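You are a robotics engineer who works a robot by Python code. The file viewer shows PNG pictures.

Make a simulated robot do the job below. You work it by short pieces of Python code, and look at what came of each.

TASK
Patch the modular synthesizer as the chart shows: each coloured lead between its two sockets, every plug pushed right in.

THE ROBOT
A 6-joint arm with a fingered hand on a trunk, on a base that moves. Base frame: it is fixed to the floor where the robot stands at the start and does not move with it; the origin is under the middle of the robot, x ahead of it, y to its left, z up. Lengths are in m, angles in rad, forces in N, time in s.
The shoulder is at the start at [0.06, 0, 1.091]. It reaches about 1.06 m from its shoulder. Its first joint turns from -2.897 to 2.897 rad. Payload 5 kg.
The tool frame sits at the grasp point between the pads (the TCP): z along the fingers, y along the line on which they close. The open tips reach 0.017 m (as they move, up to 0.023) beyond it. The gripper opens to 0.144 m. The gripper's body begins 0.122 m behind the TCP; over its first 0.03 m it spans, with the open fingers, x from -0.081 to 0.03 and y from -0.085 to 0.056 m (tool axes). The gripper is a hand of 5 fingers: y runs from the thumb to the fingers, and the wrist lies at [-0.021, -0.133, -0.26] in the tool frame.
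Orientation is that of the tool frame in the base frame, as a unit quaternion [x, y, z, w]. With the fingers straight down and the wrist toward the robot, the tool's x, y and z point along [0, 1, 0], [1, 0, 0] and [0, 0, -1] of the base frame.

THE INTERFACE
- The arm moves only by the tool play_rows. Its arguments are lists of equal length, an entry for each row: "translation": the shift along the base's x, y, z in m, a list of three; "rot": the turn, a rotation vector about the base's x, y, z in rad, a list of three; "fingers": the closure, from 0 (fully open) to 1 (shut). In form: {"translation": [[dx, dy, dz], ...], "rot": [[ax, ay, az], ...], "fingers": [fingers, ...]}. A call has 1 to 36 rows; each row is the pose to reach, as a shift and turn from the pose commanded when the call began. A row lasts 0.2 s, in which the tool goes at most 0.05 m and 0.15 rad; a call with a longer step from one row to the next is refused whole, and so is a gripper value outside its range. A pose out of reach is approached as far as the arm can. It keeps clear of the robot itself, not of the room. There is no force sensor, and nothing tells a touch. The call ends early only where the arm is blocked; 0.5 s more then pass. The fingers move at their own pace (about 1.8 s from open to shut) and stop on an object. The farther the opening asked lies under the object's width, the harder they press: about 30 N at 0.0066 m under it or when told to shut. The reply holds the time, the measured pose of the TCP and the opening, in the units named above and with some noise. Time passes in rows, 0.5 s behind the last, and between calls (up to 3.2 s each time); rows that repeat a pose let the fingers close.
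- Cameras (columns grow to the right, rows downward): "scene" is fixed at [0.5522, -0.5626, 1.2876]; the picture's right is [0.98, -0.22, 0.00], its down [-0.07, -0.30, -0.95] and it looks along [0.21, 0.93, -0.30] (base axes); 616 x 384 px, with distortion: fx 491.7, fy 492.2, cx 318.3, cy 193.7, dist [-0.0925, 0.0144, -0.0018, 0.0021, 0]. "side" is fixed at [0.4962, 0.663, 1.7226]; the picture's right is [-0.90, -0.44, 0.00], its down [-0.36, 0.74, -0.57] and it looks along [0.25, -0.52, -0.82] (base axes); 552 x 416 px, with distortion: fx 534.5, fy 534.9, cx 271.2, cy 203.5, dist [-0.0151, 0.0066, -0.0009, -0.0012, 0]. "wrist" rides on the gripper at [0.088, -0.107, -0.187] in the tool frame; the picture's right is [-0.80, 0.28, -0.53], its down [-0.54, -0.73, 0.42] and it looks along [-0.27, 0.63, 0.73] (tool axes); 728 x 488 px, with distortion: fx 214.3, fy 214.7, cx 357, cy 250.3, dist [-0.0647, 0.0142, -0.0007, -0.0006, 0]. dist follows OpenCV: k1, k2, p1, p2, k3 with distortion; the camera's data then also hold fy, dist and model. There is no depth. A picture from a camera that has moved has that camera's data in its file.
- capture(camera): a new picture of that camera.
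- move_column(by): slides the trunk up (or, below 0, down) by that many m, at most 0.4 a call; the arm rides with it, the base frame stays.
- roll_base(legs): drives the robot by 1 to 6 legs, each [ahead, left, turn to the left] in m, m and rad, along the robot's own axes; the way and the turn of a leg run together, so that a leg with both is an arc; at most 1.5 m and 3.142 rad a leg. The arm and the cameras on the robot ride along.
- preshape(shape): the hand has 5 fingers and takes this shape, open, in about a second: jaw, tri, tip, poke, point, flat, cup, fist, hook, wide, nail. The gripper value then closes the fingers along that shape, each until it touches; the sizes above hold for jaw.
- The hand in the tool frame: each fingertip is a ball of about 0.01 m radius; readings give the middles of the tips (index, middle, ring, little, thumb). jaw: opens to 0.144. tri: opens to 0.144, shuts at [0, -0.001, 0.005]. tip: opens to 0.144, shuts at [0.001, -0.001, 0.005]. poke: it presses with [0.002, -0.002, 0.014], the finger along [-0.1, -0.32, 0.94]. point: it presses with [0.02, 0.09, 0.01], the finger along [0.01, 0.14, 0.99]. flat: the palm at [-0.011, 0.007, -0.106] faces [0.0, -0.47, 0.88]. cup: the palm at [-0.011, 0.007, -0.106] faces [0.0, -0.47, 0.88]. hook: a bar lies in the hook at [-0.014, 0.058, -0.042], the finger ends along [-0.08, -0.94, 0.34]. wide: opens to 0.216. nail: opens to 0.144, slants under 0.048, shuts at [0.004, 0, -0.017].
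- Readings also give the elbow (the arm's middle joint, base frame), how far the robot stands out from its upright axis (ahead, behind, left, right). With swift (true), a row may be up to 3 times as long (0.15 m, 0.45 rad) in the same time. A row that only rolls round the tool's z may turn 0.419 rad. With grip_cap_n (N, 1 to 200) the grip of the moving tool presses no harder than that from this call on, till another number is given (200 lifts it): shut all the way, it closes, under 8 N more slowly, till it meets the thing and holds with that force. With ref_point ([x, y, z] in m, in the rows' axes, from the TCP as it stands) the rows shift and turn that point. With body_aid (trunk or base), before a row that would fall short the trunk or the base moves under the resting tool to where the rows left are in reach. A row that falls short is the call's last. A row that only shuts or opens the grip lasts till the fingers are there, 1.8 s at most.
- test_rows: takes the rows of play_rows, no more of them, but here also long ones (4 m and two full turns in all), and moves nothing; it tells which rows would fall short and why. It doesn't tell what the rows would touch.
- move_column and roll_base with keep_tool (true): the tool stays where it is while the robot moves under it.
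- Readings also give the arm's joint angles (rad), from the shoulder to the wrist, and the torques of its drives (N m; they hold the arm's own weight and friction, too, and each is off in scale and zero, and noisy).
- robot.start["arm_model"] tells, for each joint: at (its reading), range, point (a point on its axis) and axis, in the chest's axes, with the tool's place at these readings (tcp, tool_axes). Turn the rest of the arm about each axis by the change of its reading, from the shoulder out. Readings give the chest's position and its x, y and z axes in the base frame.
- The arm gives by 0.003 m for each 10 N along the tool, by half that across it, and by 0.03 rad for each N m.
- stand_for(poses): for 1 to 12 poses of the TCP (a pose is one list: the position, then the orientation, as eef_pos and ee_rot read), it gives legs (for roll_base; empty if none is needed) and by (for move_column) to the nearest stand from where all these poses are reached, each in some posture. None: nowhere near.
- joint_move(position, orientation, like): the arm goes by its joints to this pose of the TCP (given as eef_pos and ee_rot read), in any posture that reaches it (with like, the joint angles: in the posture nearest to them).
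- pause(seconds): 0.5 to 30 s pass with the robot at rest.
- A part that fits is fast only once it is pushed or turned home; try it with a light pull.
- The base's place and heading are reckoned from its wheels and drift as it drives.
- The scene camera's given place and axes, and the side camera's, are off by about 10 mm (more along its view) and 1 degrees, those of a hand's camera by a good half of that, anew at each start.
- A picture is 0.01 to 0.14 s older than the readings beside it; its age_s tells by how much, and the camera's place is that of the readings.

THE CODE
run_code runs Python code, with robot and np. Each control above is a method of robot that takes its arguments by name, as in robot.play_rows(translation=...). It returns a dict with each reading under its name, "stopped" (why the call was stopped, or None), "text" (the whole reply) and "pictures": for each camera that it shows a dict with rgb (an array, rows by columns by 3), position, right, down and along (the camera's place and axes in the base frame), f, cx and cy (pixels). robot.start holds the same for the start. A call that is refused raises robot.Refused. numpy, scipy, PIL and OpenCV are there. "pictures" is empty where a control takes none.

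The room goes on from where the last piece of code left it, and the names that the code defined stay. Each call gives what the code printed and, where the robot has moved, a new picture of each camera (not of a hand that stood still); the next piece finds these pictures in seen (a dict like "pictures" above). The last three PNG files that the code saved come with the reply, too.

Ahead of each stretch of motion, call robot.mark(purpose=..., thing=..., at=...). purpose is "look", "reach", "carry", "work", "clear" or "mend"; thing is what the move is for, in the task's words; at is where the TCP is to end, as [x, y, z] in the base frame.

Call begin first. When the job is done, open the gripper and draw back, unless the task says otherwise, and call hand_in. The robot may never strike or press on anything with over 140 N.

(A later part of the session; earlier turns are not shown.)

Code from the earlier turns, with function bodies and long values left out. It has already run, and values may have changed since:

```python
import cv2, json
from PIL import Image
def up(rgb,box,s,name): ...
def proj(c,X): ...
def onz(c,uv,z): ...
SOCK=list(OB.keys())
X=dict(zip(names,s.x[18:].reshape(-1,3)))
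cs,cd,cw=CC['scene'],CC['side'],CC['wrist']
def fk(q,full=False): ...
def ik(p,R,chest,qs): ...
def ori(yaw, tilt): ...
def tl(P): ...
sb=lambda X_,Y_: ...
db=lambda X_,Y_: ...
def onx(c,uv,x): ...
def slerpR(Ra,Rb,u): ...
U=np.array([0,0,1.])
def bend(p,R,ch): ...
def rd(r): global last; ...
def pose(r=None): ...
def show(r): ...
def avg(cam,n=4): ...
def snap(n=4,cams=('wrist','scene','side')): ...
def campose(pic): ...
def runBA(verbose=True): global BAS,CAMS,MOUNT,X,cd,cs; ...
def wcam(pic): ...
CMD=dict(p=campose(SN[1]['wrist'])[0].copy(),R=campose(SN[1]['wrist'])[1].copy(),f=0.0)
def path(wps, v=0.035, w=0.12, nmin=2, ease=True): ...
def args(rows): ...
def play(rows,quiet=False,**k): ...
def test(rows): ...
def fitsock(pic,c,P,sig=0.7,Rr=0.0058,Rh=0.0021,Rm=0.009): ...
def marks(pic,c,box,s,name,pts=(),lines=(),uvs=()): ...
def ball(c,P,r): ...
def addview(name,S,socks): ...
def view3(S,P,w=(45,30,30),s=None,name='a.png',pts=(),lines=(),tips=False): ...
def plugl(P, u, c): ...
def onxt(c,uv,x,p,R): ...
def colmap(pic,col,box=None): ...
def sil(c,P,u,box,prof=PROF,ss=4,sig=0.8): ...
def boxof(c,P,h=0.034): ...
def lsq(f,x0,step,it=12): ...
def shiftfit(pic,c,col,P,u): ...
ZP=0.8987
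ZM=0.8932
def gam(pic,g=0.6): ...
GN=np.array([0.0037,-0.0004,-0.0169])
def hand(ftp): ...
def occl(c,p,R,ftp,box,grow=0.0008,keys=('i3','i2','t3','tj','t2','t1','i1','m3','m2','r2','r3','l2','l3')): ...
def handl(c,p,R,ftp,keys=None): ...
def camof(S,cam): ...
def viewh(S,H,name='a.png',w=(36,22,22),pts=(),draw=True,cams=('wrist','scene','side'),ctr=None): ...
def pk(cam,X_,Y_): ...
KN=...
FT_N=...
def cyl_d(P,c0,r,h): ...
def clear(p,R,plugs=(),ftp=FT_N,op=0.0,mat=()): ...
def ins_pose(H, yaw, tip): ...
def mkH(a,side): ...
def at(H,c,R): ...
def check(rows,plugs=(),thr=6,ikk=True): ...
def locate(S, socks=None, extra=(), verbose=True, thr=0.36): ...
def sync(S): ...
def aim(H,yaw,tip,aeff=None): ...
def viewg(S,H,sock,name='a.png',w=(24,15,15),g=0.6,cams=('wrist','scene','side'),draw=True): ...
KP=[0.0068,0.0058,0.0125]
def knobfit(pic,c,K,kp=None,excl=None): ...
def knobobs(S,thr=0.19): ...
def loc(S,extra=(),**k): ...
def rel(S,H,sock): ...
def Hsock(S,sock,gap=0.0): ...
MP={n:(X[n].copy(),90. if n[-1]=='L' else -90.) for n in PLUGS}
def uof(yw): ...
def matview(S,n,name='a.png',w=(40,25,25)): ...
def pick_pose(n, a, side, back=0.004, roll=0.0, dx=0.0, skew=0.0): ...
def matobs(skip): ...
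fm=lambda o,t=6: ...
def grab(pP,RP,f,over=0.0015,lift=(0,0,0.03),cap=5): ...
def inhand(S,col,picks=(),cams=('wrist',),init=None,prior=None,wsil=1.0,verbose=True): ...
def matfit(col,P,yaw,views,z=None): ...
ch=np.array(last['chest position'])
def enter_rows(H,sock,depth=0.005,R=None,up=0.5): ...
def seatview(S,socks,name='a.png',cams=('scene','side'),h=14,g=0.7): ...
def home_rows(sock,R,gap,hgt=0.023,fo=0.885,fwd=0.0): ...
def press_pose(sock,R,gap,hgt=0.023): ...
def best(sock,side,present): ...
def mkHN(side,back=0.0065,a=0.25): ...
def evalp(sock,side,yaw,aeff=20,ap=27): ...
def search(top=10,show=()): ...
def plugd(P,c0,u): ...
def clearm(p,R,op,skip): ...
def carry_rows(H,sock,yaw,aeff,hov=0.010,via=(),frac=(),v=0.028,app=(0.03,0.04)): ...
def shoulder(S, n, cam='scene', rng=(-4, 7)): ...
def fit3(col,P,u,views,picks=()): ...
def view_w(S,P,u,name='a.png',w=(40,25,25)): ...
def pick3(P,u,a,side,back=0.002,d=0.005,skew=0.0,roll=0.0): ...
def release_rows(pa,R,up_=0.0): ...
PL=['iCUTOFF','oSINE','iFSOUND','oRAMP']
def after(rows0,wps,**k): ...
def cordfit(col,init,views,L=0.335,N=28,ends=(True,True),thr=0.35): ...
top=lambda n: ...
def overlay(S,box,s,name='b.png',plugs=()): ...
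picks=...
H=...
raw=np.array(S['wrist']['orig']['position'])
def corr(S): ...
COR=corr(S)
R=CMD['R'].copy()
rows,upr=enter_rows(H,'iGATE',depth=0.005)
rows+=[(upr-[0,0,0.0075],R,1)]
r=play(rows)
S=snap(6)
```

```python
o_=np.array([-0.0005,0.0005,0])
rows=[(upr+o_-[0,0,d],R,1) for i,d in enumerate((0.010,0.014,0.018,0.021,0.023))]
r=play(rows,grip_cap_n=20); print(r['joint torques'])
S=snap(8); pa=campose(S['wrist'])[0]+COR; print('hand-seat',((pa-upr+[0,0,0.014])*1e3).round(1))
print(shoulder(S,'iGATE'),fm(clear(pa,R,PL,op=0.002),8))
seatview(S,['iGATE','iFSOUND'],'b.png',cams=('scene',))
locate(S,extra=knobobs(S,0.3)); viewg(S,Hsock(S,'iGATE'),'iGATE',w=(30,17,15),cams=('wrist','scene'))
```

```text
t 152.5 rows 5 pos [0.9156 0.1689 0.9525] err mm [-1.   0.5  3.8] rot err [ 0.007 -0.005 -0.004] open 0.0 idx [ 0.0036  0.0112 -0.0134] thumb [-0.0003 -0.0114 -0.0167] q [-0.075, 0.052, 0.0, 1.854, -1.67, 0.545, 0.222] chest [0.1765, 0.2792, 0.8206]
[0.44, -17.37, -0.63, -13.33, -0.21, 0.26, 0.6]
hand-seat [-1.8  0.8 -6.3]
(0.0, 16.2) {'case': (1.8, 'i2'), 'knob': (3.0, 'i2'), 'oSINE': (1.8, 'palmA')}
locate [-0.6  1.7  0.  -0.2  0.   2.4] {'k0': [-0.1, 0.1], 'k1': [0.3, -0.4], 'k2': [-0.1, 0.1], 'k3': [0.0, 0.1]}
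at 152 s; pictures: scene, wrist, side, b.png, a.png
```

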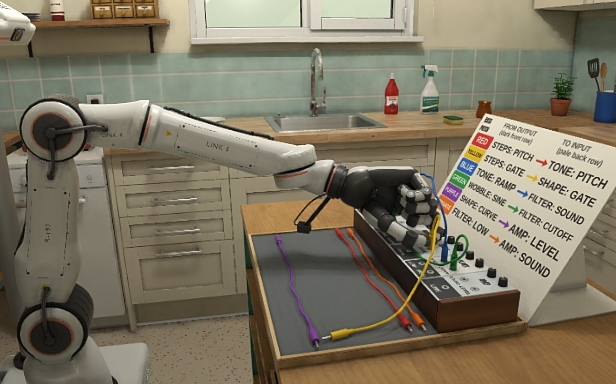

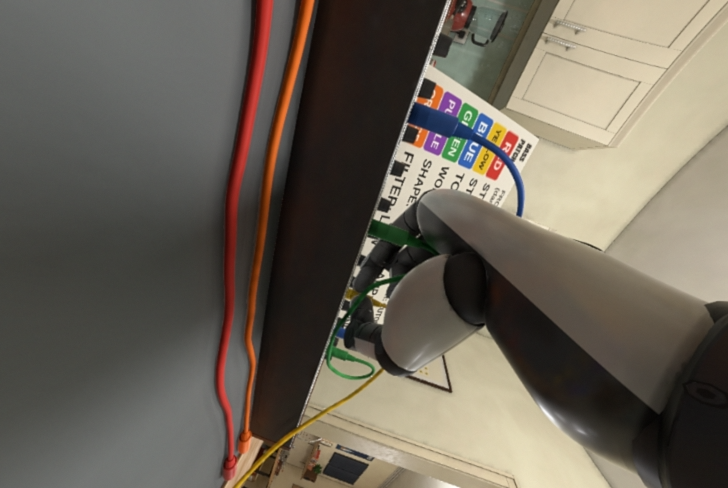

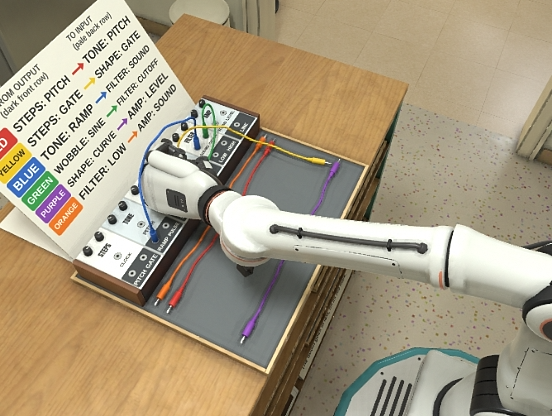

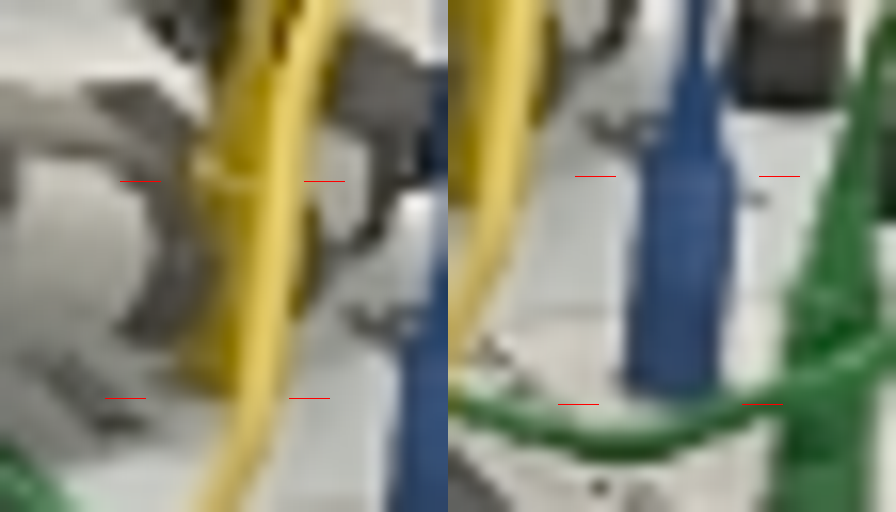

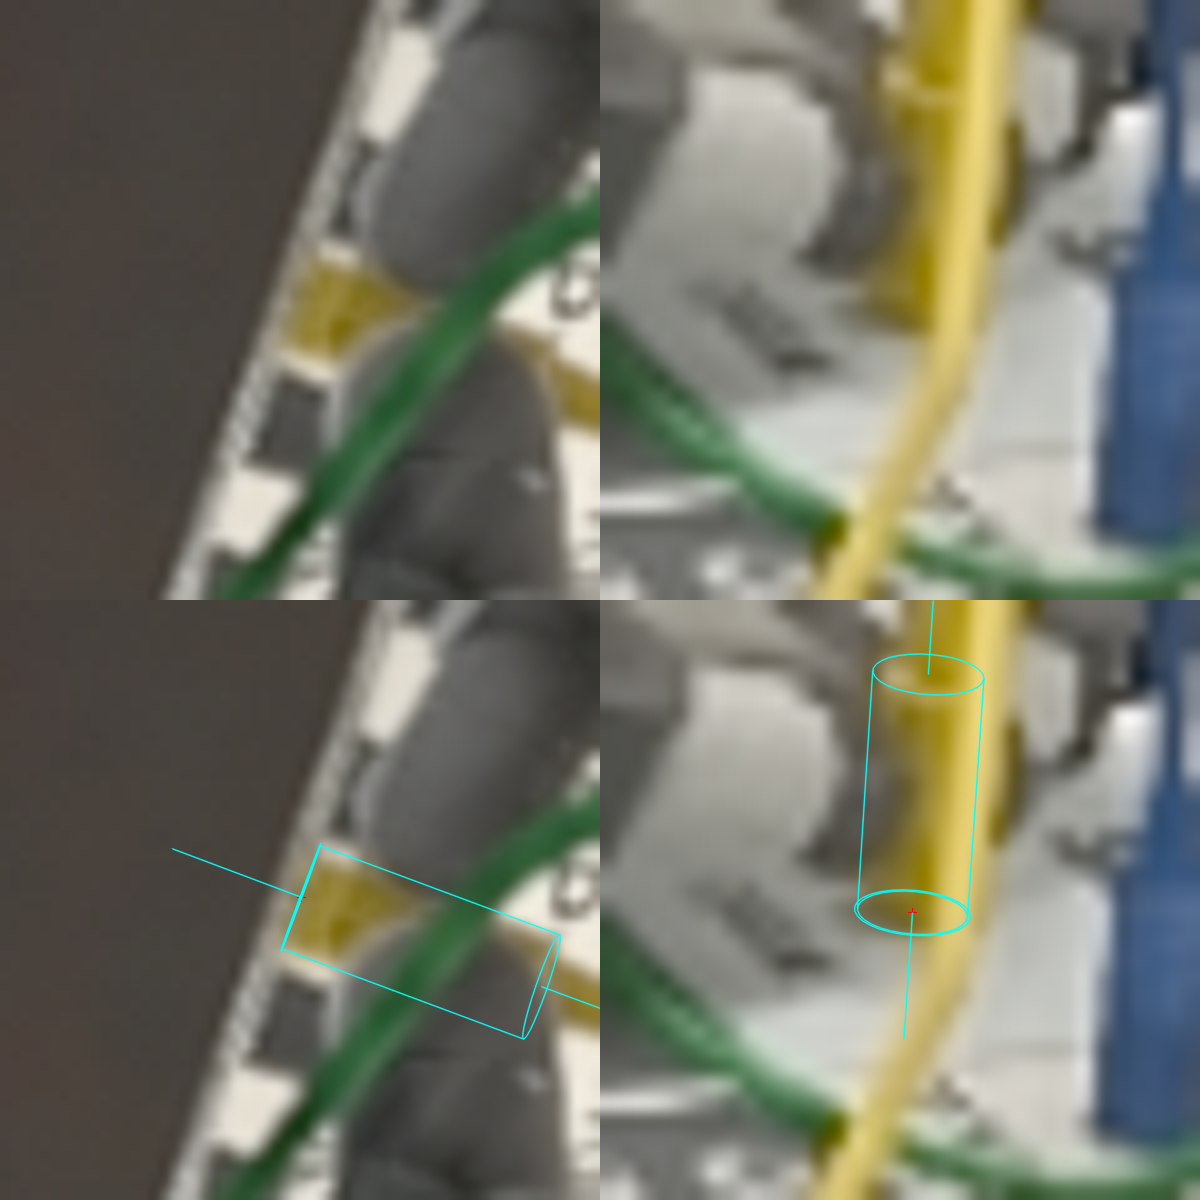

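```python
bs=(300,305,440,355); bd=(245,125,355,190)
up(S['scene']['rgb'],bs,11,'a.png'); up(S['side']['rgb'],bd,13,'b.png')
Py,uy=fit3('yellow',np.array([0.70,0.03,ZP]),uof(190),[(S['scene'],cs),(S['side'],cd)])
view_w(S,Py,uy,w=(0,25,25),name='c.png')
```

```text
centre [0.7016 0.017  0.8979] h 4.7 yaw -168.1 pitch 0.9 tip h 5.2 rms 0.094
at 152 s; pictures: a.png, b.png, c.png
```

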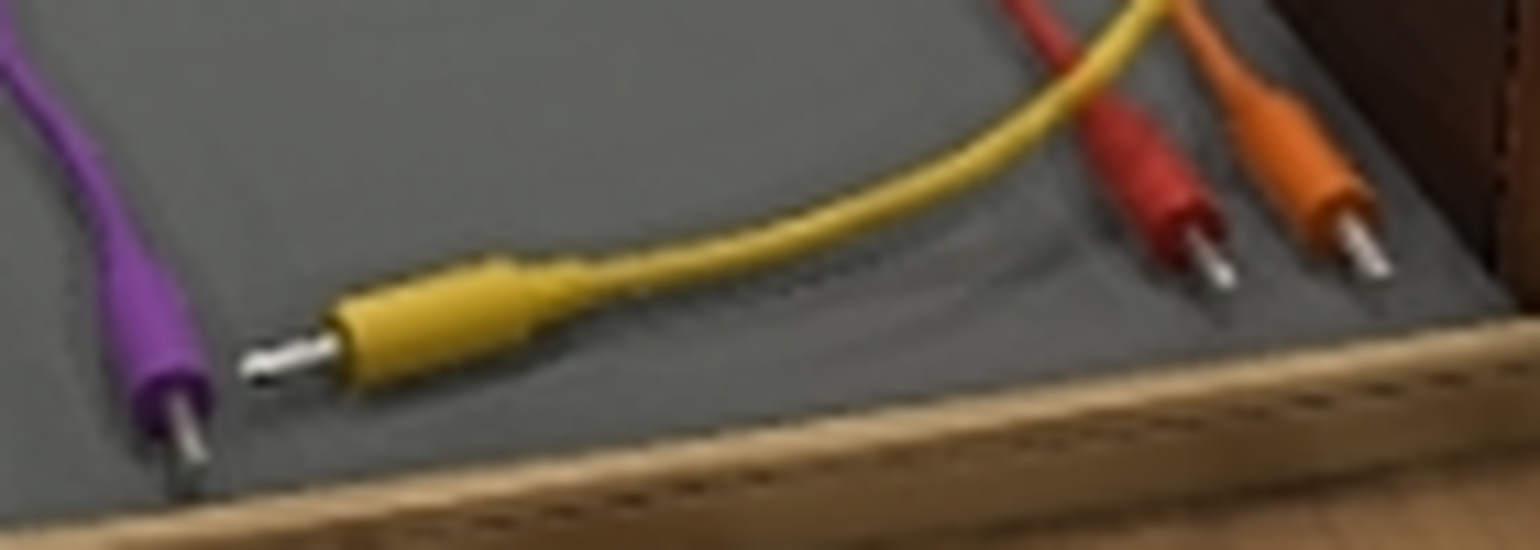

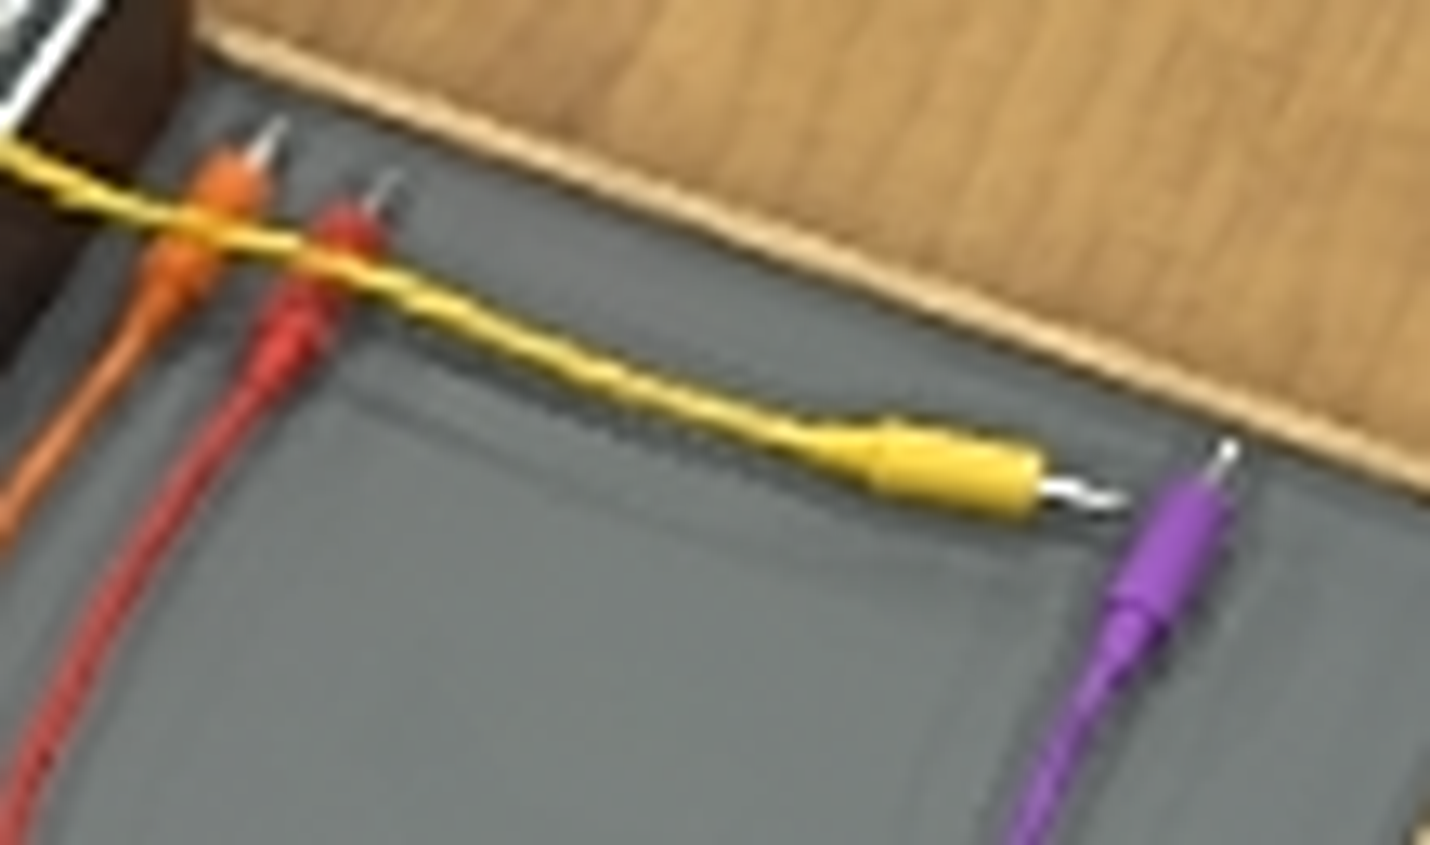

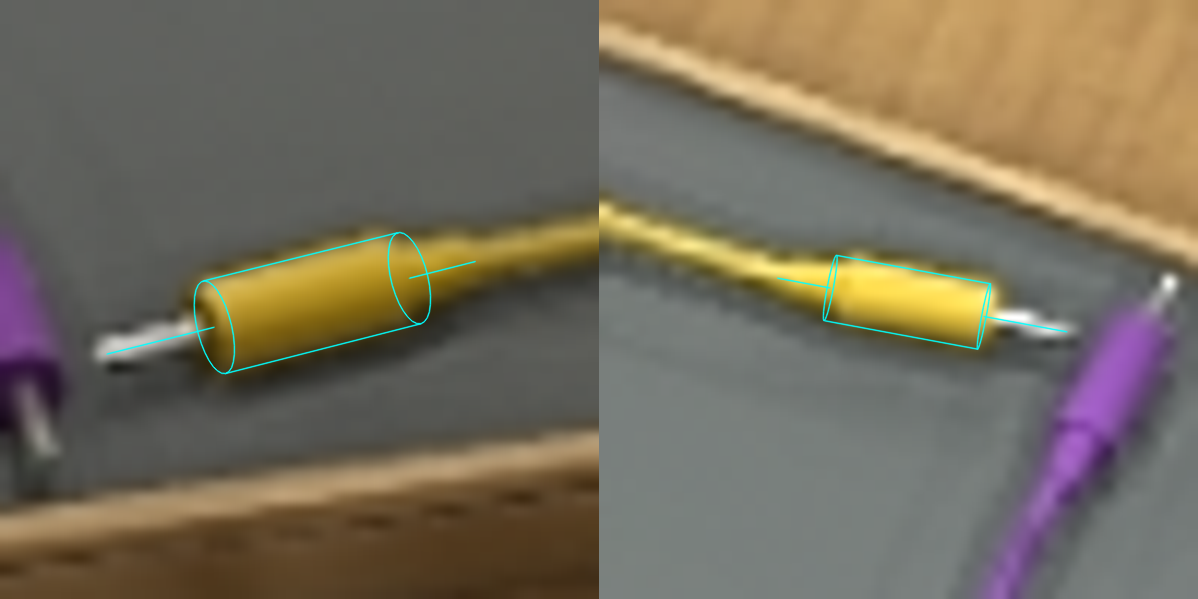

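```python
MP['yellowR']=(np.array([0.7012,0.0168,ZP]),192.0); MP.pop('yellowL',None)
def topview(pic,c,z=ZM+0.002,xr=(0.59,0.86),yr=(-0.04,0.46),res=0.0004,lines=(),g=0.75):
    ys=np.arange(yr[1],yr[0],-res); xs=np.arange(xr[1],xr[0],-res); Xg,Yg=np.meshgrid(xs,ys,indexing='ij')
    uv=proj(c,np.c_[Xg.ravel(),Yg.ravel(),np.full(Xg.size,z)]).astype(np.float32).reshape(*Xg.shape,2)
    im=cv2.remap(gam(pic,g),uv[...,0].copy(),uv[...,1].copy(),cv2.INTER_CUBIC)
    f=lambda P:np.c_[(yr[1]-P[:,1])/res,(xr[1]-P[:,0])/res]
    for x in np.arange(0.6,1.0,0.05):
        if xr[0]<x<xr[1]: v=int((xr[1]-x)/res); im[v,::6]=255; cv2.putText(im,'%.2f'%x,(2,v-3),0,0.45,(255,255,255),1)
    for y in np.arange(0,0.46,0.05):
        if yr[0]<y<yr[1]: u=int((yr[1]-y)/res); im[::6,u]=255; cv2.putText(im,'%.2f'%y,(u+2,im.shape[0]-4),0,0.45,(255,255,255),1)
    for L in lines: cv2.polylines(im,[np.round(f(np.array(L))).astype(np.int32)],False,(0,255,255),1,cv2.LINE_AA)
    return im
Image.fromarray(np.concatenate([topview(S['scene'],cs),topview(S['side'],cd)],0)).save('a.png')
for n,col in (('redL','red'),('orangeL','orange'),('redR','red'),('orangeR','orange'),('purpleL','purple')):
    P,yw=MP[n]; o=matfit(col,P,yw,[(S['scene'],cs),(S['side'],cd)]); print(n,P,o); MP[n]=(o[0],o[1])
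```

```text
redL [0.7985 0.3947 0.8987] (array([0.7985, 0.3947, 0.8987]), 90.29778972318181, 0.06857674964793058)
orangeL [0.8244 0.3929 0.8987] (array([0.8237, 0.3928, 0.8987]), 89.33095407849244, 0.1241073623885312)
redR [0.8032 0.028  0.8987] (array([0.8034, 0.0269, 0.8987]), -89.44572563474503, 0.1746941069690281)
orangeR [0.8251 0.0256 0.8987] (array([0.8245, 0.0258, 0.8987]), -89.73758277638646, 0.10563714009856388)
purpleL [0.664  0.387  0.8987] (array([0.6642, 0.387 , 0.8987]), 88.44956366336507, 0.0659797194953357)
at 152 s; pictures: a.png
```

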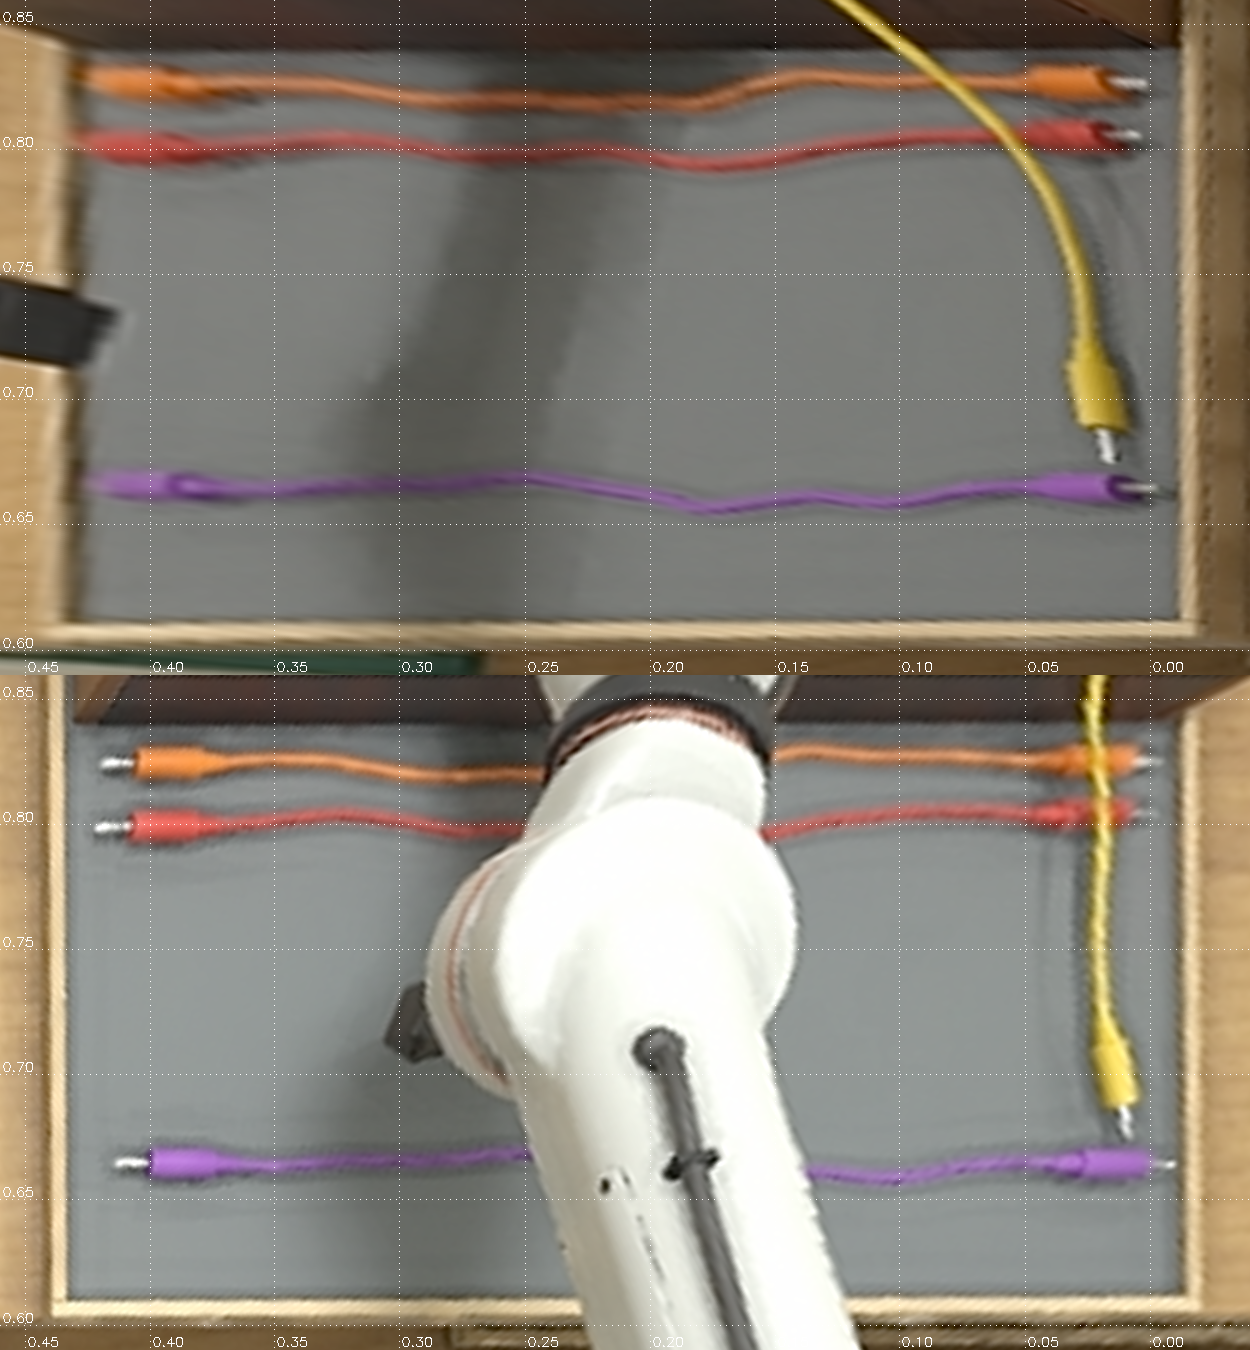

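```python
def opn(skew): return 2*(0.0055/np.cos(np.radians(skew))+0.00475*abs(np.tan(np.radians(skew))))+0.004
for skew in (-30,-35,-40,-45,-50,-55):
    for a_ in (14,20,26):
        out=[]
        for roll in (0,4,8):
            p_,R_=pick_pose('redL',a_,1,back=0.002,roll=roll,skew=skew,dx=-0.001); o=clearm(p_,R_,opn(skew),'redL'); out.append((roll,o['case'],o['orangeL'][0]))
        print(skew,a_,round(opn(skew)*1e3),out)
print(FT_N)
```

```text
-30 14 22 [(0, (-17.3, 'i2'), -8.1), (4, (-15.4, 'i2'), -5.9), (8, (-12.2, 'i2'), -3.8)]
-30 20 22 [(0, (-17.2, 'i2'), -7.9), (4, (-14.0, 'i2'), -5.7), (8, (-11.1, 'i2'), -3.7)]
-30 26 22 [(0, (-15.7, 'i2'), -7.8), (4, (-13.1, 'i2'), -5.6), (8, (-10.7, 'i2'), -3.6)]
-35 14 24 [(0, (-16.6, 'i2'), -7.3), (4, (-13.5, 'i2'), -5.5), (8, (-10.9, 'i2'), -3.6)]
-35 20 24 [(0, (-14.9, 'i2'), -7.2), (4, (-12.5, 'i2'), -5.3), (8, (-10.1, 'i2'), -3.4)]
-35 26 24 [(0, (-14.2, 'i2'), -7.2), (4, (-11.3, 'i2'), -5.3), (8, (-8.5, 'i2'), -3.4)]
-40 14 26 [(0, (-14.3, 'i2'), -6.3), (4, (-12.3, 'i2'), -4.5), (8, (-9.5, 'i2'), -2.8)]
-40 20 26 [(0, (-13.4, 'i2'), -6.1), (4, (-10.5, 'i2'), -4.4), (8, (-7.8, 'i2'), -2.7)]
-40 26 26 [(0, (-13.2, 'i1'), -6.0), (4, (-9.4, 'i2'), -4.4), (8, (-6.4, 'i2'), -2.7)]
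-45 14 29 [(0, (-12.7, 'i2'), -5.5), (4, (-9.9, 'i2'), -3.4), (8, (-7.2, 'i2'), -1.4)]
-45 20 29 [(0, (-12.3, 'i1'), -5.3), (4, (-8.5, 'i2'), -3.3), (8, (-5.4, 'i2'), -1.3)]
-45 26 29 [(0, (-9.7, 'i1'), -5.3), (4, (-6.9, 'i1'), -3.2), (8, (-3.6, 'i2'), -1.2)]
-50 14 32 [(0, (-11.5, 'i1'), -3.8), (4, (-7.8, 'i2'), -2.3), (8, (-4.7, 'i2'), -0.5)]
-50 20 32 [(0, (-8.7, 'i1'), -3.8), (4, (-5.7, 'i1'), -2.2), (8, (-2.6, 'i2'), -0.4)]
-50 26 32 [(0, (-5.9, 'i1'), -3.8), (4, (-3.7, 'i1'), -2.2), (8, (-0.6, 'i2'), -0.3)]
-55 14 37 [(0, (-7.9, 'i1'), -3.4), (4, (-5.0, 'i1'), -0.7), (8, (-1.9, 'i2'), 1.5)]
-55 20 37 [(0, (-4.9, 'i1'), -3.1), (4, (-2.6, 'i1'), -0.5), (8, (0.5, 'i2'), 1.6)]
-55 26 37 [(0, (-1.9, 'i1'), -2.9), (4, (-0.0, 'i1'), -0.4), (8, (2.8, 'i2'), 1.6)]
[[ 0.004   0.012  -0.016 ]
 [-0.012  -0.005  -0.072 ]
 [-0.035  -0.01   -0.083 ]
 [-0.051  -0.011  -0.092 ]
 [ 0.003  -0.0145 -0.0175]]
at 152 s; pictures: none, as the robot has not moved
```

```python
def rake_pose(xy,yaw,tilt,over=0.0):
    R_=ori(yaw,tilt); p_=np.array([xy[0],xy[1],0.9])-R_@GN
    low=min((p_+R_@np.array([xx,yy,-0.0066]))[2] for xx in(-0.001,0.0085) for yy in(-0.002,0.002)); p_[2]+=ZM-low-over
    return p_,R_
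PL=['iCUTOFF','oSINE','iFSOUND','oRAMP','iGATE']
for yaw in (70,80,90):
    for tilt in (-25,-30,-35,-40):
        p_,R_=rake_pose((0.8135,0.335),yaw,tilt); q,e=ik(p_,R_,ch,[0,0,0,1.8,0.5,1.0,-2]); o=clearm(p_,R_,-0.005,''); o.update(clear(p_,R_,PL,op=-0.005))
        print(yaw,tilt,q.round(2),round(e,4),fm(o,9))
pK,RK=rake_pose((0.8135,0.335),78,-32,over=0.001)
R=CMD['R'].copy(); bk=-R[:,2]
rows0=release_rows(pa,R)
rows=after(rows0,[(pa+bk*0.02+[0,0,0.022],R,0.88),(pa+[-0.03,0.022,0.052],R,0.9),(np.array([0.81,0.235,1.01]),slerpR(R,RK,0.4),1.0),(pK+[-0.006,-0.006,0.05],RK,1.0),(pK+[0,0,0.012],RK,1.0)],v=[0.014,0.025,0.032,0.032,0.02],w=0.125)
check(rows0+rows,PL); test(rows0+rows)
q=np.array(last['joint angles'])
for p_,R_,f_ in rows0+rows:
    q,e=ik(p_,R_,ch,q); print(p_.round(3),q.round(2),round(e,4),fm(clear(p_,R_,PL,op=0.012*(f_<0.96)),10))
```

```text
70 -25 [ 0.09  0.03  0.    1.73  0.38  1.07 -2.04] 0.0 {'orangeL': (-3.1, 'i3'), 'redL': (5.1, 't3'), 'mat': (1.4, 'i3'), 'case': (-2.4, 'm1'), 'oRAMP': (4.2, 'l1')}
70 -30 [ 0.08 -0.03  0.    1.81  0.44  0.96 -2.08] 0.0 {'orangeL': (-3.2, 'i3'), 'redL': (5.1, 't3'), 'mat': (1.4, 'i3'), 'case': (0.4, 'm1')}
70 -35 [ 0.06 -0.07  0.    1.88  0.51  0.85 -2.13] 0.0 {'orangeL': (-3.3, 'i3'), 'redL': (5.0, 't3'), 'mat': (1.3, 'i3'), 'case': (3.3, 'm1')}
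70 -40 [ 0.05 -0.12  0.    1.95  0.6   0.74 -2.2 ] 0.0 {'orangeL': (-3.5, 'i3'), 'redL': (4.8, 't3'), 'mat': (1.1, 'i3'), 'case': (6.0, 'r1')}
80 -25 [ 0.12  0.08  0.    1.67  0.39  1.25 -2.28] 0.0 {'orangeL': (-1.7, 'i3'), 'redL': (6.3, 'i3'), 'mat': (1.4, 'i3'), 'case': (0.9, 'r1')}
80 -30 [ 0.12  0.03  0.    1.75  0.47  1.14 -2.33] 0.0 {'orangeL': (-1.8, 'i3'), 'redL': (5.5, 'i2'), 'mat': (1.4, 'i3'), 'case': (2.9, 'r1')}
80 -35 [ 0.12 -0.02  0.    1.82  0.55  1.04 -2.4 ] 0.0 {'orangeL': (-1.9, 'i3'), 'redL': (4.4, 'i2'), 'mat': (1.3, 'i3'), 'case': (5.5, 'r1')}
80 -40 [ 0.12 -0.07  0.    1.9   0.65  0.95 -2.49] 0.0 {'orangeL': (-2.1, 'i3'), 'redL': (3.0, 'i2'), 'mat': (1.1, 'i3'), 'case': (8.5, 'r1')}
90 -25 [ 0.15  0.15  0.    1.58  0.36  1.43 -2.49] 0.0 {'orangeL': (-0.2, 'i3'), 'redL': (2.0, 'i2'), 'mat': (1.4, 'i3'), 'case': (1.4, 'r1')}
90 -30 [ 0.16  0.1   0.    1.67  0.44  1.33 -2.55] 0.0 {'orangeL': (-0.3, 'i3'), 'redL': (1.4, 'i2'), 'mat': (1.4, 'i3'), 'case': (4.9, 'r1')}
90 -35 [ 0.16  0.05  0.    1.75  0.53  1.24 -2.63] 0.0 {'orangeL': (-0.4, 'i3'), 'redL': (0.8, 'i2'), 'mat': (1.3, 'i3'), 'case': (8.7, 'r1')}
90 -40 [ 0.17  0.    0.    1.83  0.63  1.16 -2.72] 0.0 {'orangeL': (-0.6, 'i3'), 'redL': (0.1, 'i2'), 'mat': (1.1, 'i3')}
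rows 20 near {'case': (1.3, 'i2', 0), 'knob': (3.6, 'i2', 0), 'oSINE': (1.6, 'palmA', 0), 'iGATE': (0.3, 'i3', 0)}
q end [ 0.11 -0.01  1.77  0.48  1.09 -2.3   0.  ] min|q6| 0.49 max step [0.04 0.09 0.05 0.4  0.13 0.41] ikerr 0.0
every row is in reach
fingertips at the last pose, as now bent (base frame): [[0.816, 0.345, 0.913], [0.791, 0.336, 0.98], [0.805, 0.33, 1.002], [0.815, 0.326, 1.017], [0.813, 0.322, 0.918]]
[0.915 0.169 0.951] [-0.08  0.05  0.    1.86 -1.68  0.55  0.22] 0.0 {'case': (1.3, 'i2'), 'knob': (3.6, 'i2'), 'oSINE': (1.6, 'palmA'), 'iGATE': (0.3, 'i3')}
[0.915 0.169 0.954] [-0.08  0.05  0.    1.85 -1.66  0.55  0.2 ] 0.0 {'case': (4.7, 'i2'), 'knob': (0.1, 'i2'), 'oSINE': (3.2, 'palmA'), 'iGATE': (5.6, 'i3')}
[0.915 0.169 0.958] [-0.08  0.05  0.    1.85 -1.65  0.55  0.18] 0.0 {'case': (8.7, 'i2'), 'knob': (2.9, 'i2'), 'oSINE': (5.5, 'palmA'), 'iGATE': (5.6, 'i3')}
[0.914 0.171 0.964] [-0.09  0.04  0.    1.84 -1.62  0.55  0.16] 0.0 {'knob': (7.4, 'i2'), 'iGATE': (6.9, 'i3')}
[0.914 0.174 0.966] [-0.09  0.04  0.    1.84 -1.62  0.56  0.14] 0.0 {'knob': (9.1, 'i2'), 'iGATE': (8.1, 't3')}
[0.911 0.181 0.973] [-0.11  0.03  0.    1.83 -1.59  0.58  0.11] 0.0 {}
[0.904 0.187 0.986] [-0.12  0.01  0.    1.83 -1.54  0.6   0.05] 0.0 {}
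[0.886 0.19  1.003] [-0.14 -0.05  0.    1.84 -1.49  0.63 -0.03] 0.0 {}
[0.863 0.199 1.007] [-0.1  -0.14  0.    1.88 -1.17  0.53 -0.3 ] 0.0 {}
[0.835 0.211 1.009] [-0.07 -0.23  0.    1.92 -0.77  0.49 -0.69] 0.0 {}
[0.814 0.226 1.01 ] [-0.03 -0.29  0.    1.92 -0.39  0.53 -1.09] 0.0 {}
[0.81  0.241 1.009] [ 0.01 -0.28  0.    1.89 -0.1   0.62 -1.43] 0.0 {}
[0.811 0.26  1.003] [ 0.04 -0.25  0.    1.84  0.08  0.73 -1.66] 0.0 {}
[0.813 0.281 0.991] [ 0.06 -0.21  0.    1.81  0.21  0.83 -1.84] 0.0 {}
[0.815 0.301 0.975] [ 0.08 -0.16  0.    1.78  0.3   0.93 -1.98] 0.0 {}
[0.817 0.318 0.958] [ 0.1  -0.1   0.    1.74  0.37  1.05 -2.12] 0.0 {}
[0.819 0.327 0.941] [ 0.13 -0.03  0.    1.7   0.41  1.18 -2.26] 0.0 {}
[0.822 0.331 0.924] [ 0.12 -0.02  0.    1.73  0.44  1.13 -2.27] 0.0 {}
[0.824 0.333 0.909] [ 0.11 -0.01  0.    1.76  0.47  1.1  -2.28] 0.0 {}
[0.825 0.333 0.903] [ 0.11 -0.01  0.    1.77  0.48  1.09 -2.29] 0.0 {'case': (9.5, 'm1')}
at 152 s; pictures: scene, wrist, side
```

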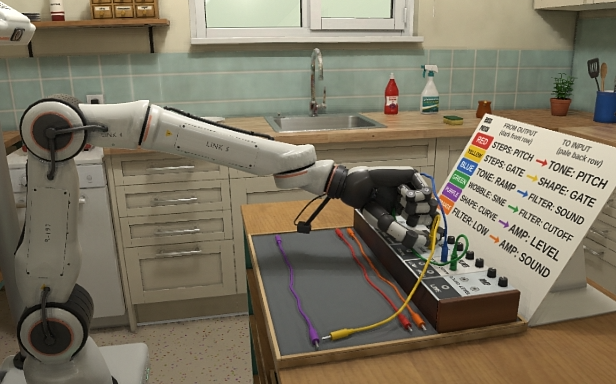

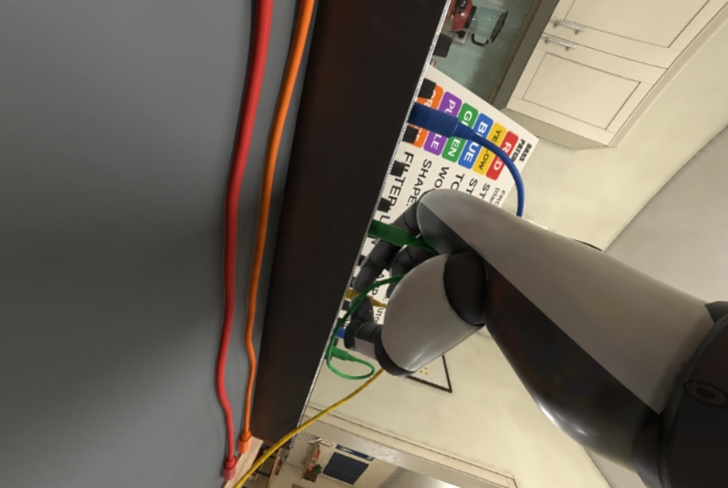

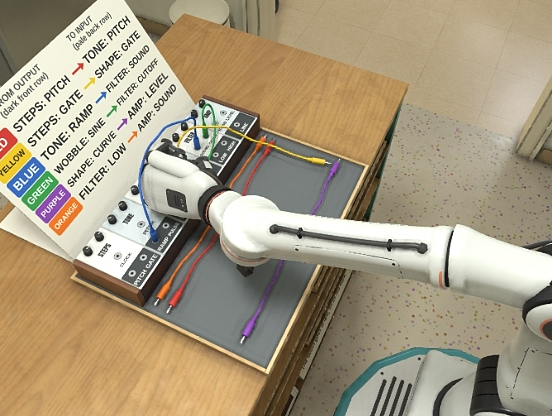

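```python
pK,RK=rake_pose((0.8128,0.335),84,-39,over=0.001)
rows=after(rows0,[(pa+bk*0.02+[0,0,0.022],R,0.88),(pa+[-0.03,0.022,0.052],R,0.88),(np.array([0.81,0.235,1.01]),slerpR(R,RK,0.35),0.89),(pK+[-0.006,-0.008,0.05],RK,0.99),(pK+[0,0,0.012],RK,0.99)],v=[0.014,0.025,0.032,0.032,0.02],w=0.125)
check(rows0+rows,PL)
robot.mark(purpose='clear',thing='yellow plug in SHAPE: GATE',at=rows[4][0].tolist())
play(rows0+rows[:5],quiet=True)
robot.mark(purpose='reach',thing='red lead, to slide it away from the case',at=pK.tolist())
r=play(rows[5:],grip_cap_n=5)
S=snap(5); locate(S,extra=knobobs(S,0.3))
p,R_=campose(S['wrist']); print((p-CMD['p'])*1e3,shoulder(S,'iGATE'),shoulder(S,'iGATE','side'))
g=p+R_@GN; g[2]=ZM
view3(S,g+[0,0,0.01],w=(40,25,28),tips=True,pts=[g],lines=[[g+[0,-0.02,0],g+[0,0.02,0]]])
```

```text
rows 20 near {'case': (1.3, 'i2', 0), 'knob': (3.6, 'i2', 0), 'oSINE': (1.6, 'palmA', 0), 'iGATE': (0.3, 'i3', 0)}
q end [ 0.14 -0.04  1.84  0.61  1.07 -2.55  0.  ] min|q6| 0.45 max step [0.04 0.11 0.06 0.43 0.14 0.45] ikerr 0.0
t 157.8 rows 11 pos [0.8262 0.3324 0.906 ] err mm [-0.1 -1.6  1.6] rot err [-0.002  0.001 -0.015] open 0.0003 idx [ 0.0051  0.0075 -0.0147] thumb [ 0.0031 -0.0101 -0.0181] q [0.147, -0.042, 0.0, 1.84, 0.602, 1.065, -2.531] chest [0.1766, 0.2791, 0.8205]
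locate [-0.1  0.6 -0.5  0.7  1.4  1. ] {'k5': [-0.1, -0.1]}
[ 1.2215 -0.992   0.18  ] (-0.5, 10.9) (0.0, 10.7)
at 158 s; pictures: scene, wrist, side, a.png
```

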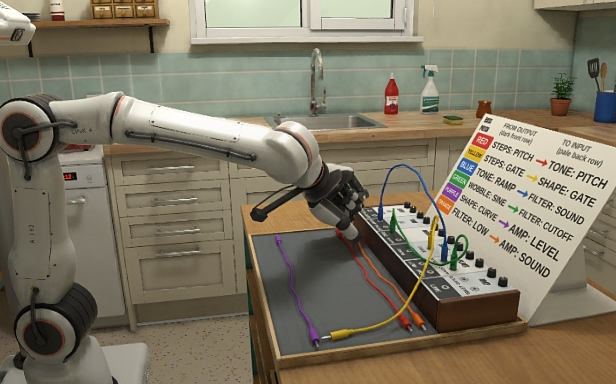

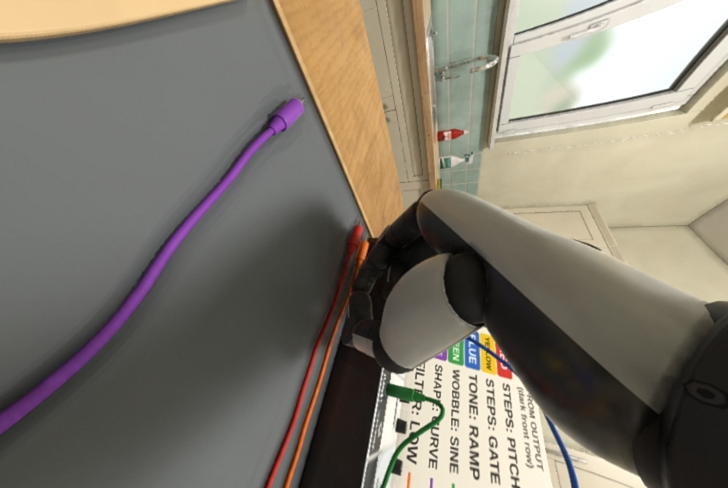

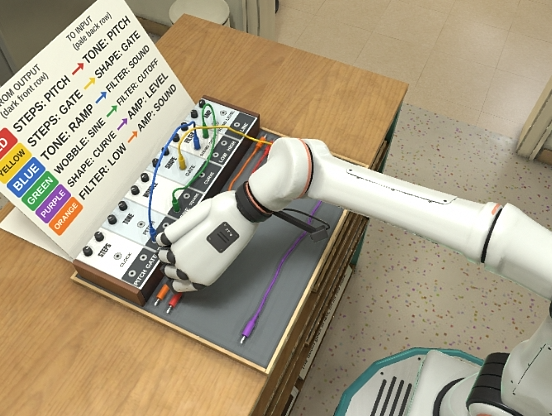

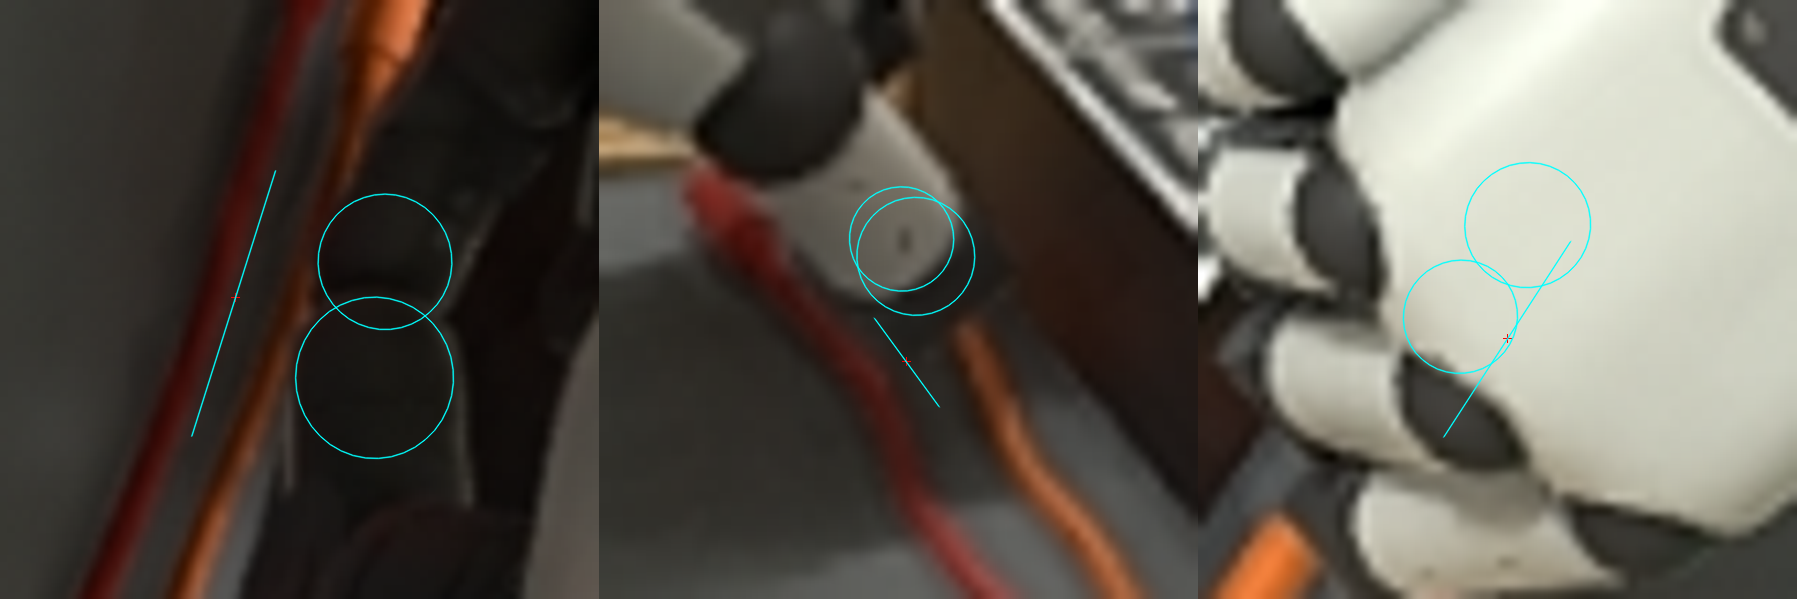

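```python
robot.mark(purpose='work',thing='slide the red lead away from the case',at=(pK+[-0.062,0,0]).tolist())
rows=[(pK+[0,0,0.005],RK,0.99),(pK,RK,0.99)]+[(pK+[-d,0,0],RK,0.99) for d in (0.003,0.009,0.018,0.028,0.038,0.048,0.056,0.061,0.063)]
r=play(rows); print(r['joint torques'])
S=snap(4)
Image.fromarray(np.concatenate([topview(S['scene'],cs),topview(S['side'],cd)],0)).save('a.png')
```

```text
t 160.3 rows 11 pos [0.7623 0.3315 0.8947] err mm [-1.  -2.5  2.3] rot err [ 0.     0.005 -0.004] open 0.0003 idx [ 0.0052  0.0068 -0.0155] thumb [ 0.0031 -0.0101 -0.0181] q [0.176, -0.209, 0.0, 2.032, 0.621, 1.082, -2.588] chest [0.1764, 0.2792, 0.8206]
[0.49, -12.72, -0.75, -15.16, 1.35, 0.75, 0.51]
at 161 s; pictures: scene, wrist, side, a.png
```

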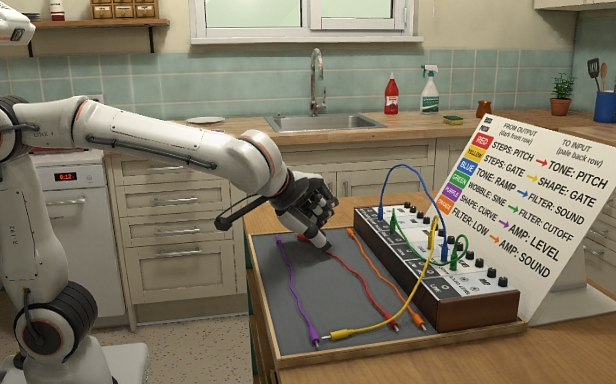

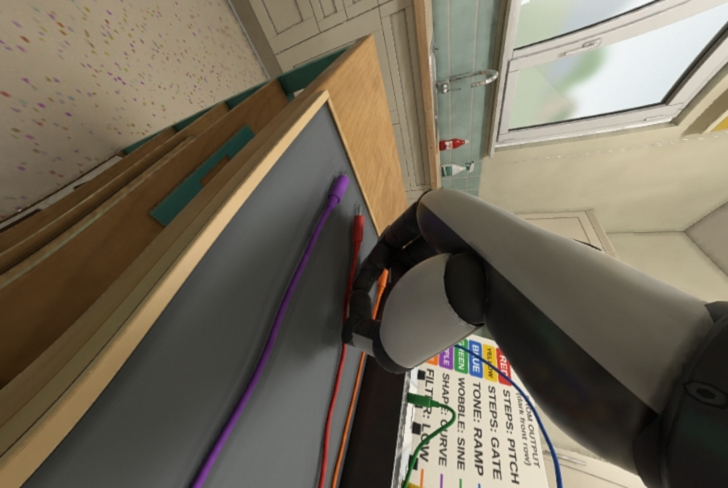

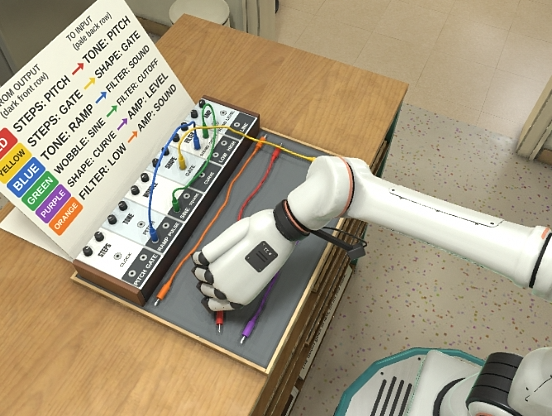

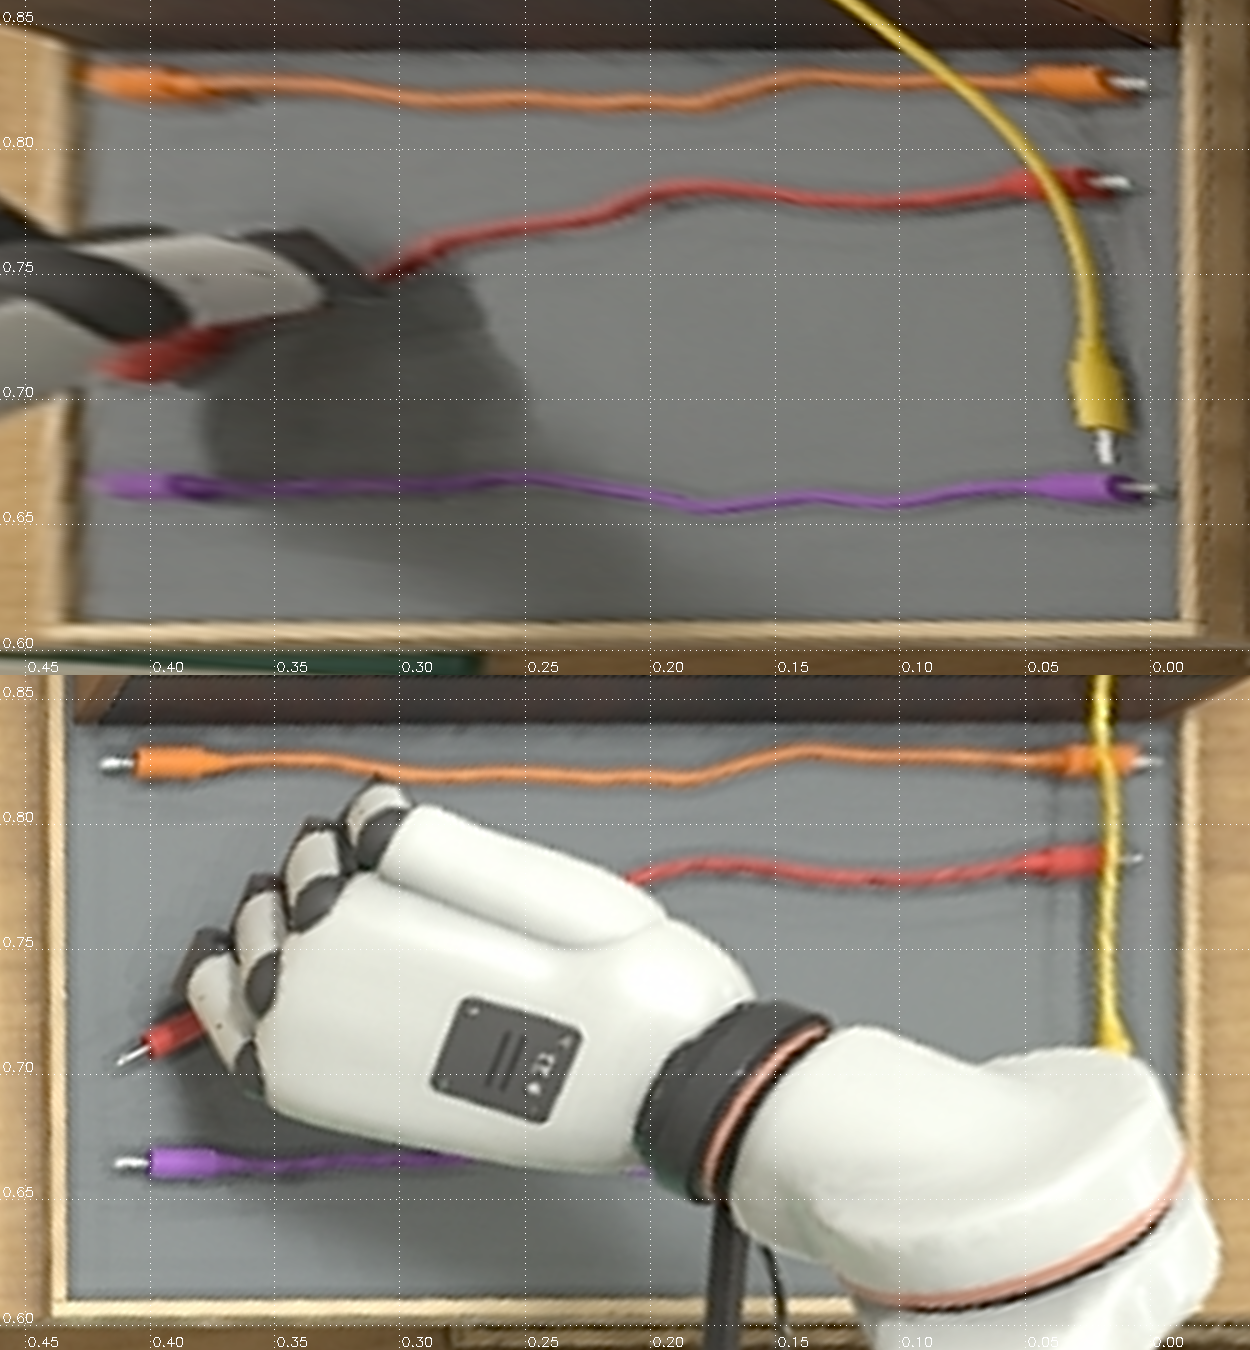

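```python
def retop(c,x,y,z0=ZM+0.002,z=ZP): return onz(c,proj(c,np.array([x,y,z0])),z)
tip=retop(cd,0.86-(1063-675)*0.0004,0.46-119*0.0004); fr=retop(cd,0.86-(1046-675)*0.0004,0.46-150*0.0004); print(tip,fr)
yw=np.degrees(np.arctan2(*(tip-fr)[1::-1])); print(yw)
MP['redL']=(fr-uof(114)*0.013,114.0); print(MP['redL'])
pP,RP=pick_pose('redL',16,1,back=0.0055,roll=-1,skew=6); print(fm(clearm(pP,RP,0.02,'redL'),8))
hov=pP+[0,0,0.024]; fP=0.865; p0=CMD['p'].copy()
rows=path([(p0+[0.003,0,0.012],RK,0.99),(p0*.5+pP*.5+[0,0,0.036],slerpR(RK,RP,0.55),0.9),(hov,RP,fP)],v=[0.012,0.02,0.02],w=0.125)
check(rows,PL,thr=4)
robot.mark(purpose='reach',thing='red lead, left plug',at=pP.tolist())
r=play(rows)
S=snap(5)
o=matfit('red',*MP['redL'],[(S['scene'],cs),(S['side'],cd)]); print(o)
matview(S,'redL',w=(30,22,22))
```

```text
[0.7039 0.4135 0.8987] [0.7107 0.4011 0.8987]
118.7397952916903
(array([0.716 , 0.3892, 0.8987]), 114.0)
{'purpleL': (4.9, 'tj'), 'mat': (1.2, 'i3')}
rows 14 near {}
q end [ 0.09 -0.09  1.8   0.26  1.29 -1.08  0.  ] min|q6| 1.08 max step [0.01 0.01 0.04 0.05 0.02 0.16] ikerr 0.0
t 163.9 rows 14 pos [0.7164 0.385  0.9103] err mm [-1.3 -0.2 -1. ] rot err [-0.006  0.007 -0.006] open 0.0174 idx [ 0.0043  0.0194 -0.0149] thumb [ 0.0029 -0.0198 -0.0185] q [0.096, -0.094, 0.0, 1.801, 0.251, 1.295, -1.065] chest [0.1766, 0.2792, 0.8205]
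(array([0.7172, 0.3895, 0.8987]), 116.11164402542587, 0.09285451189245418)
at 164 s; pictures: scene, wrist, side, a.png
```

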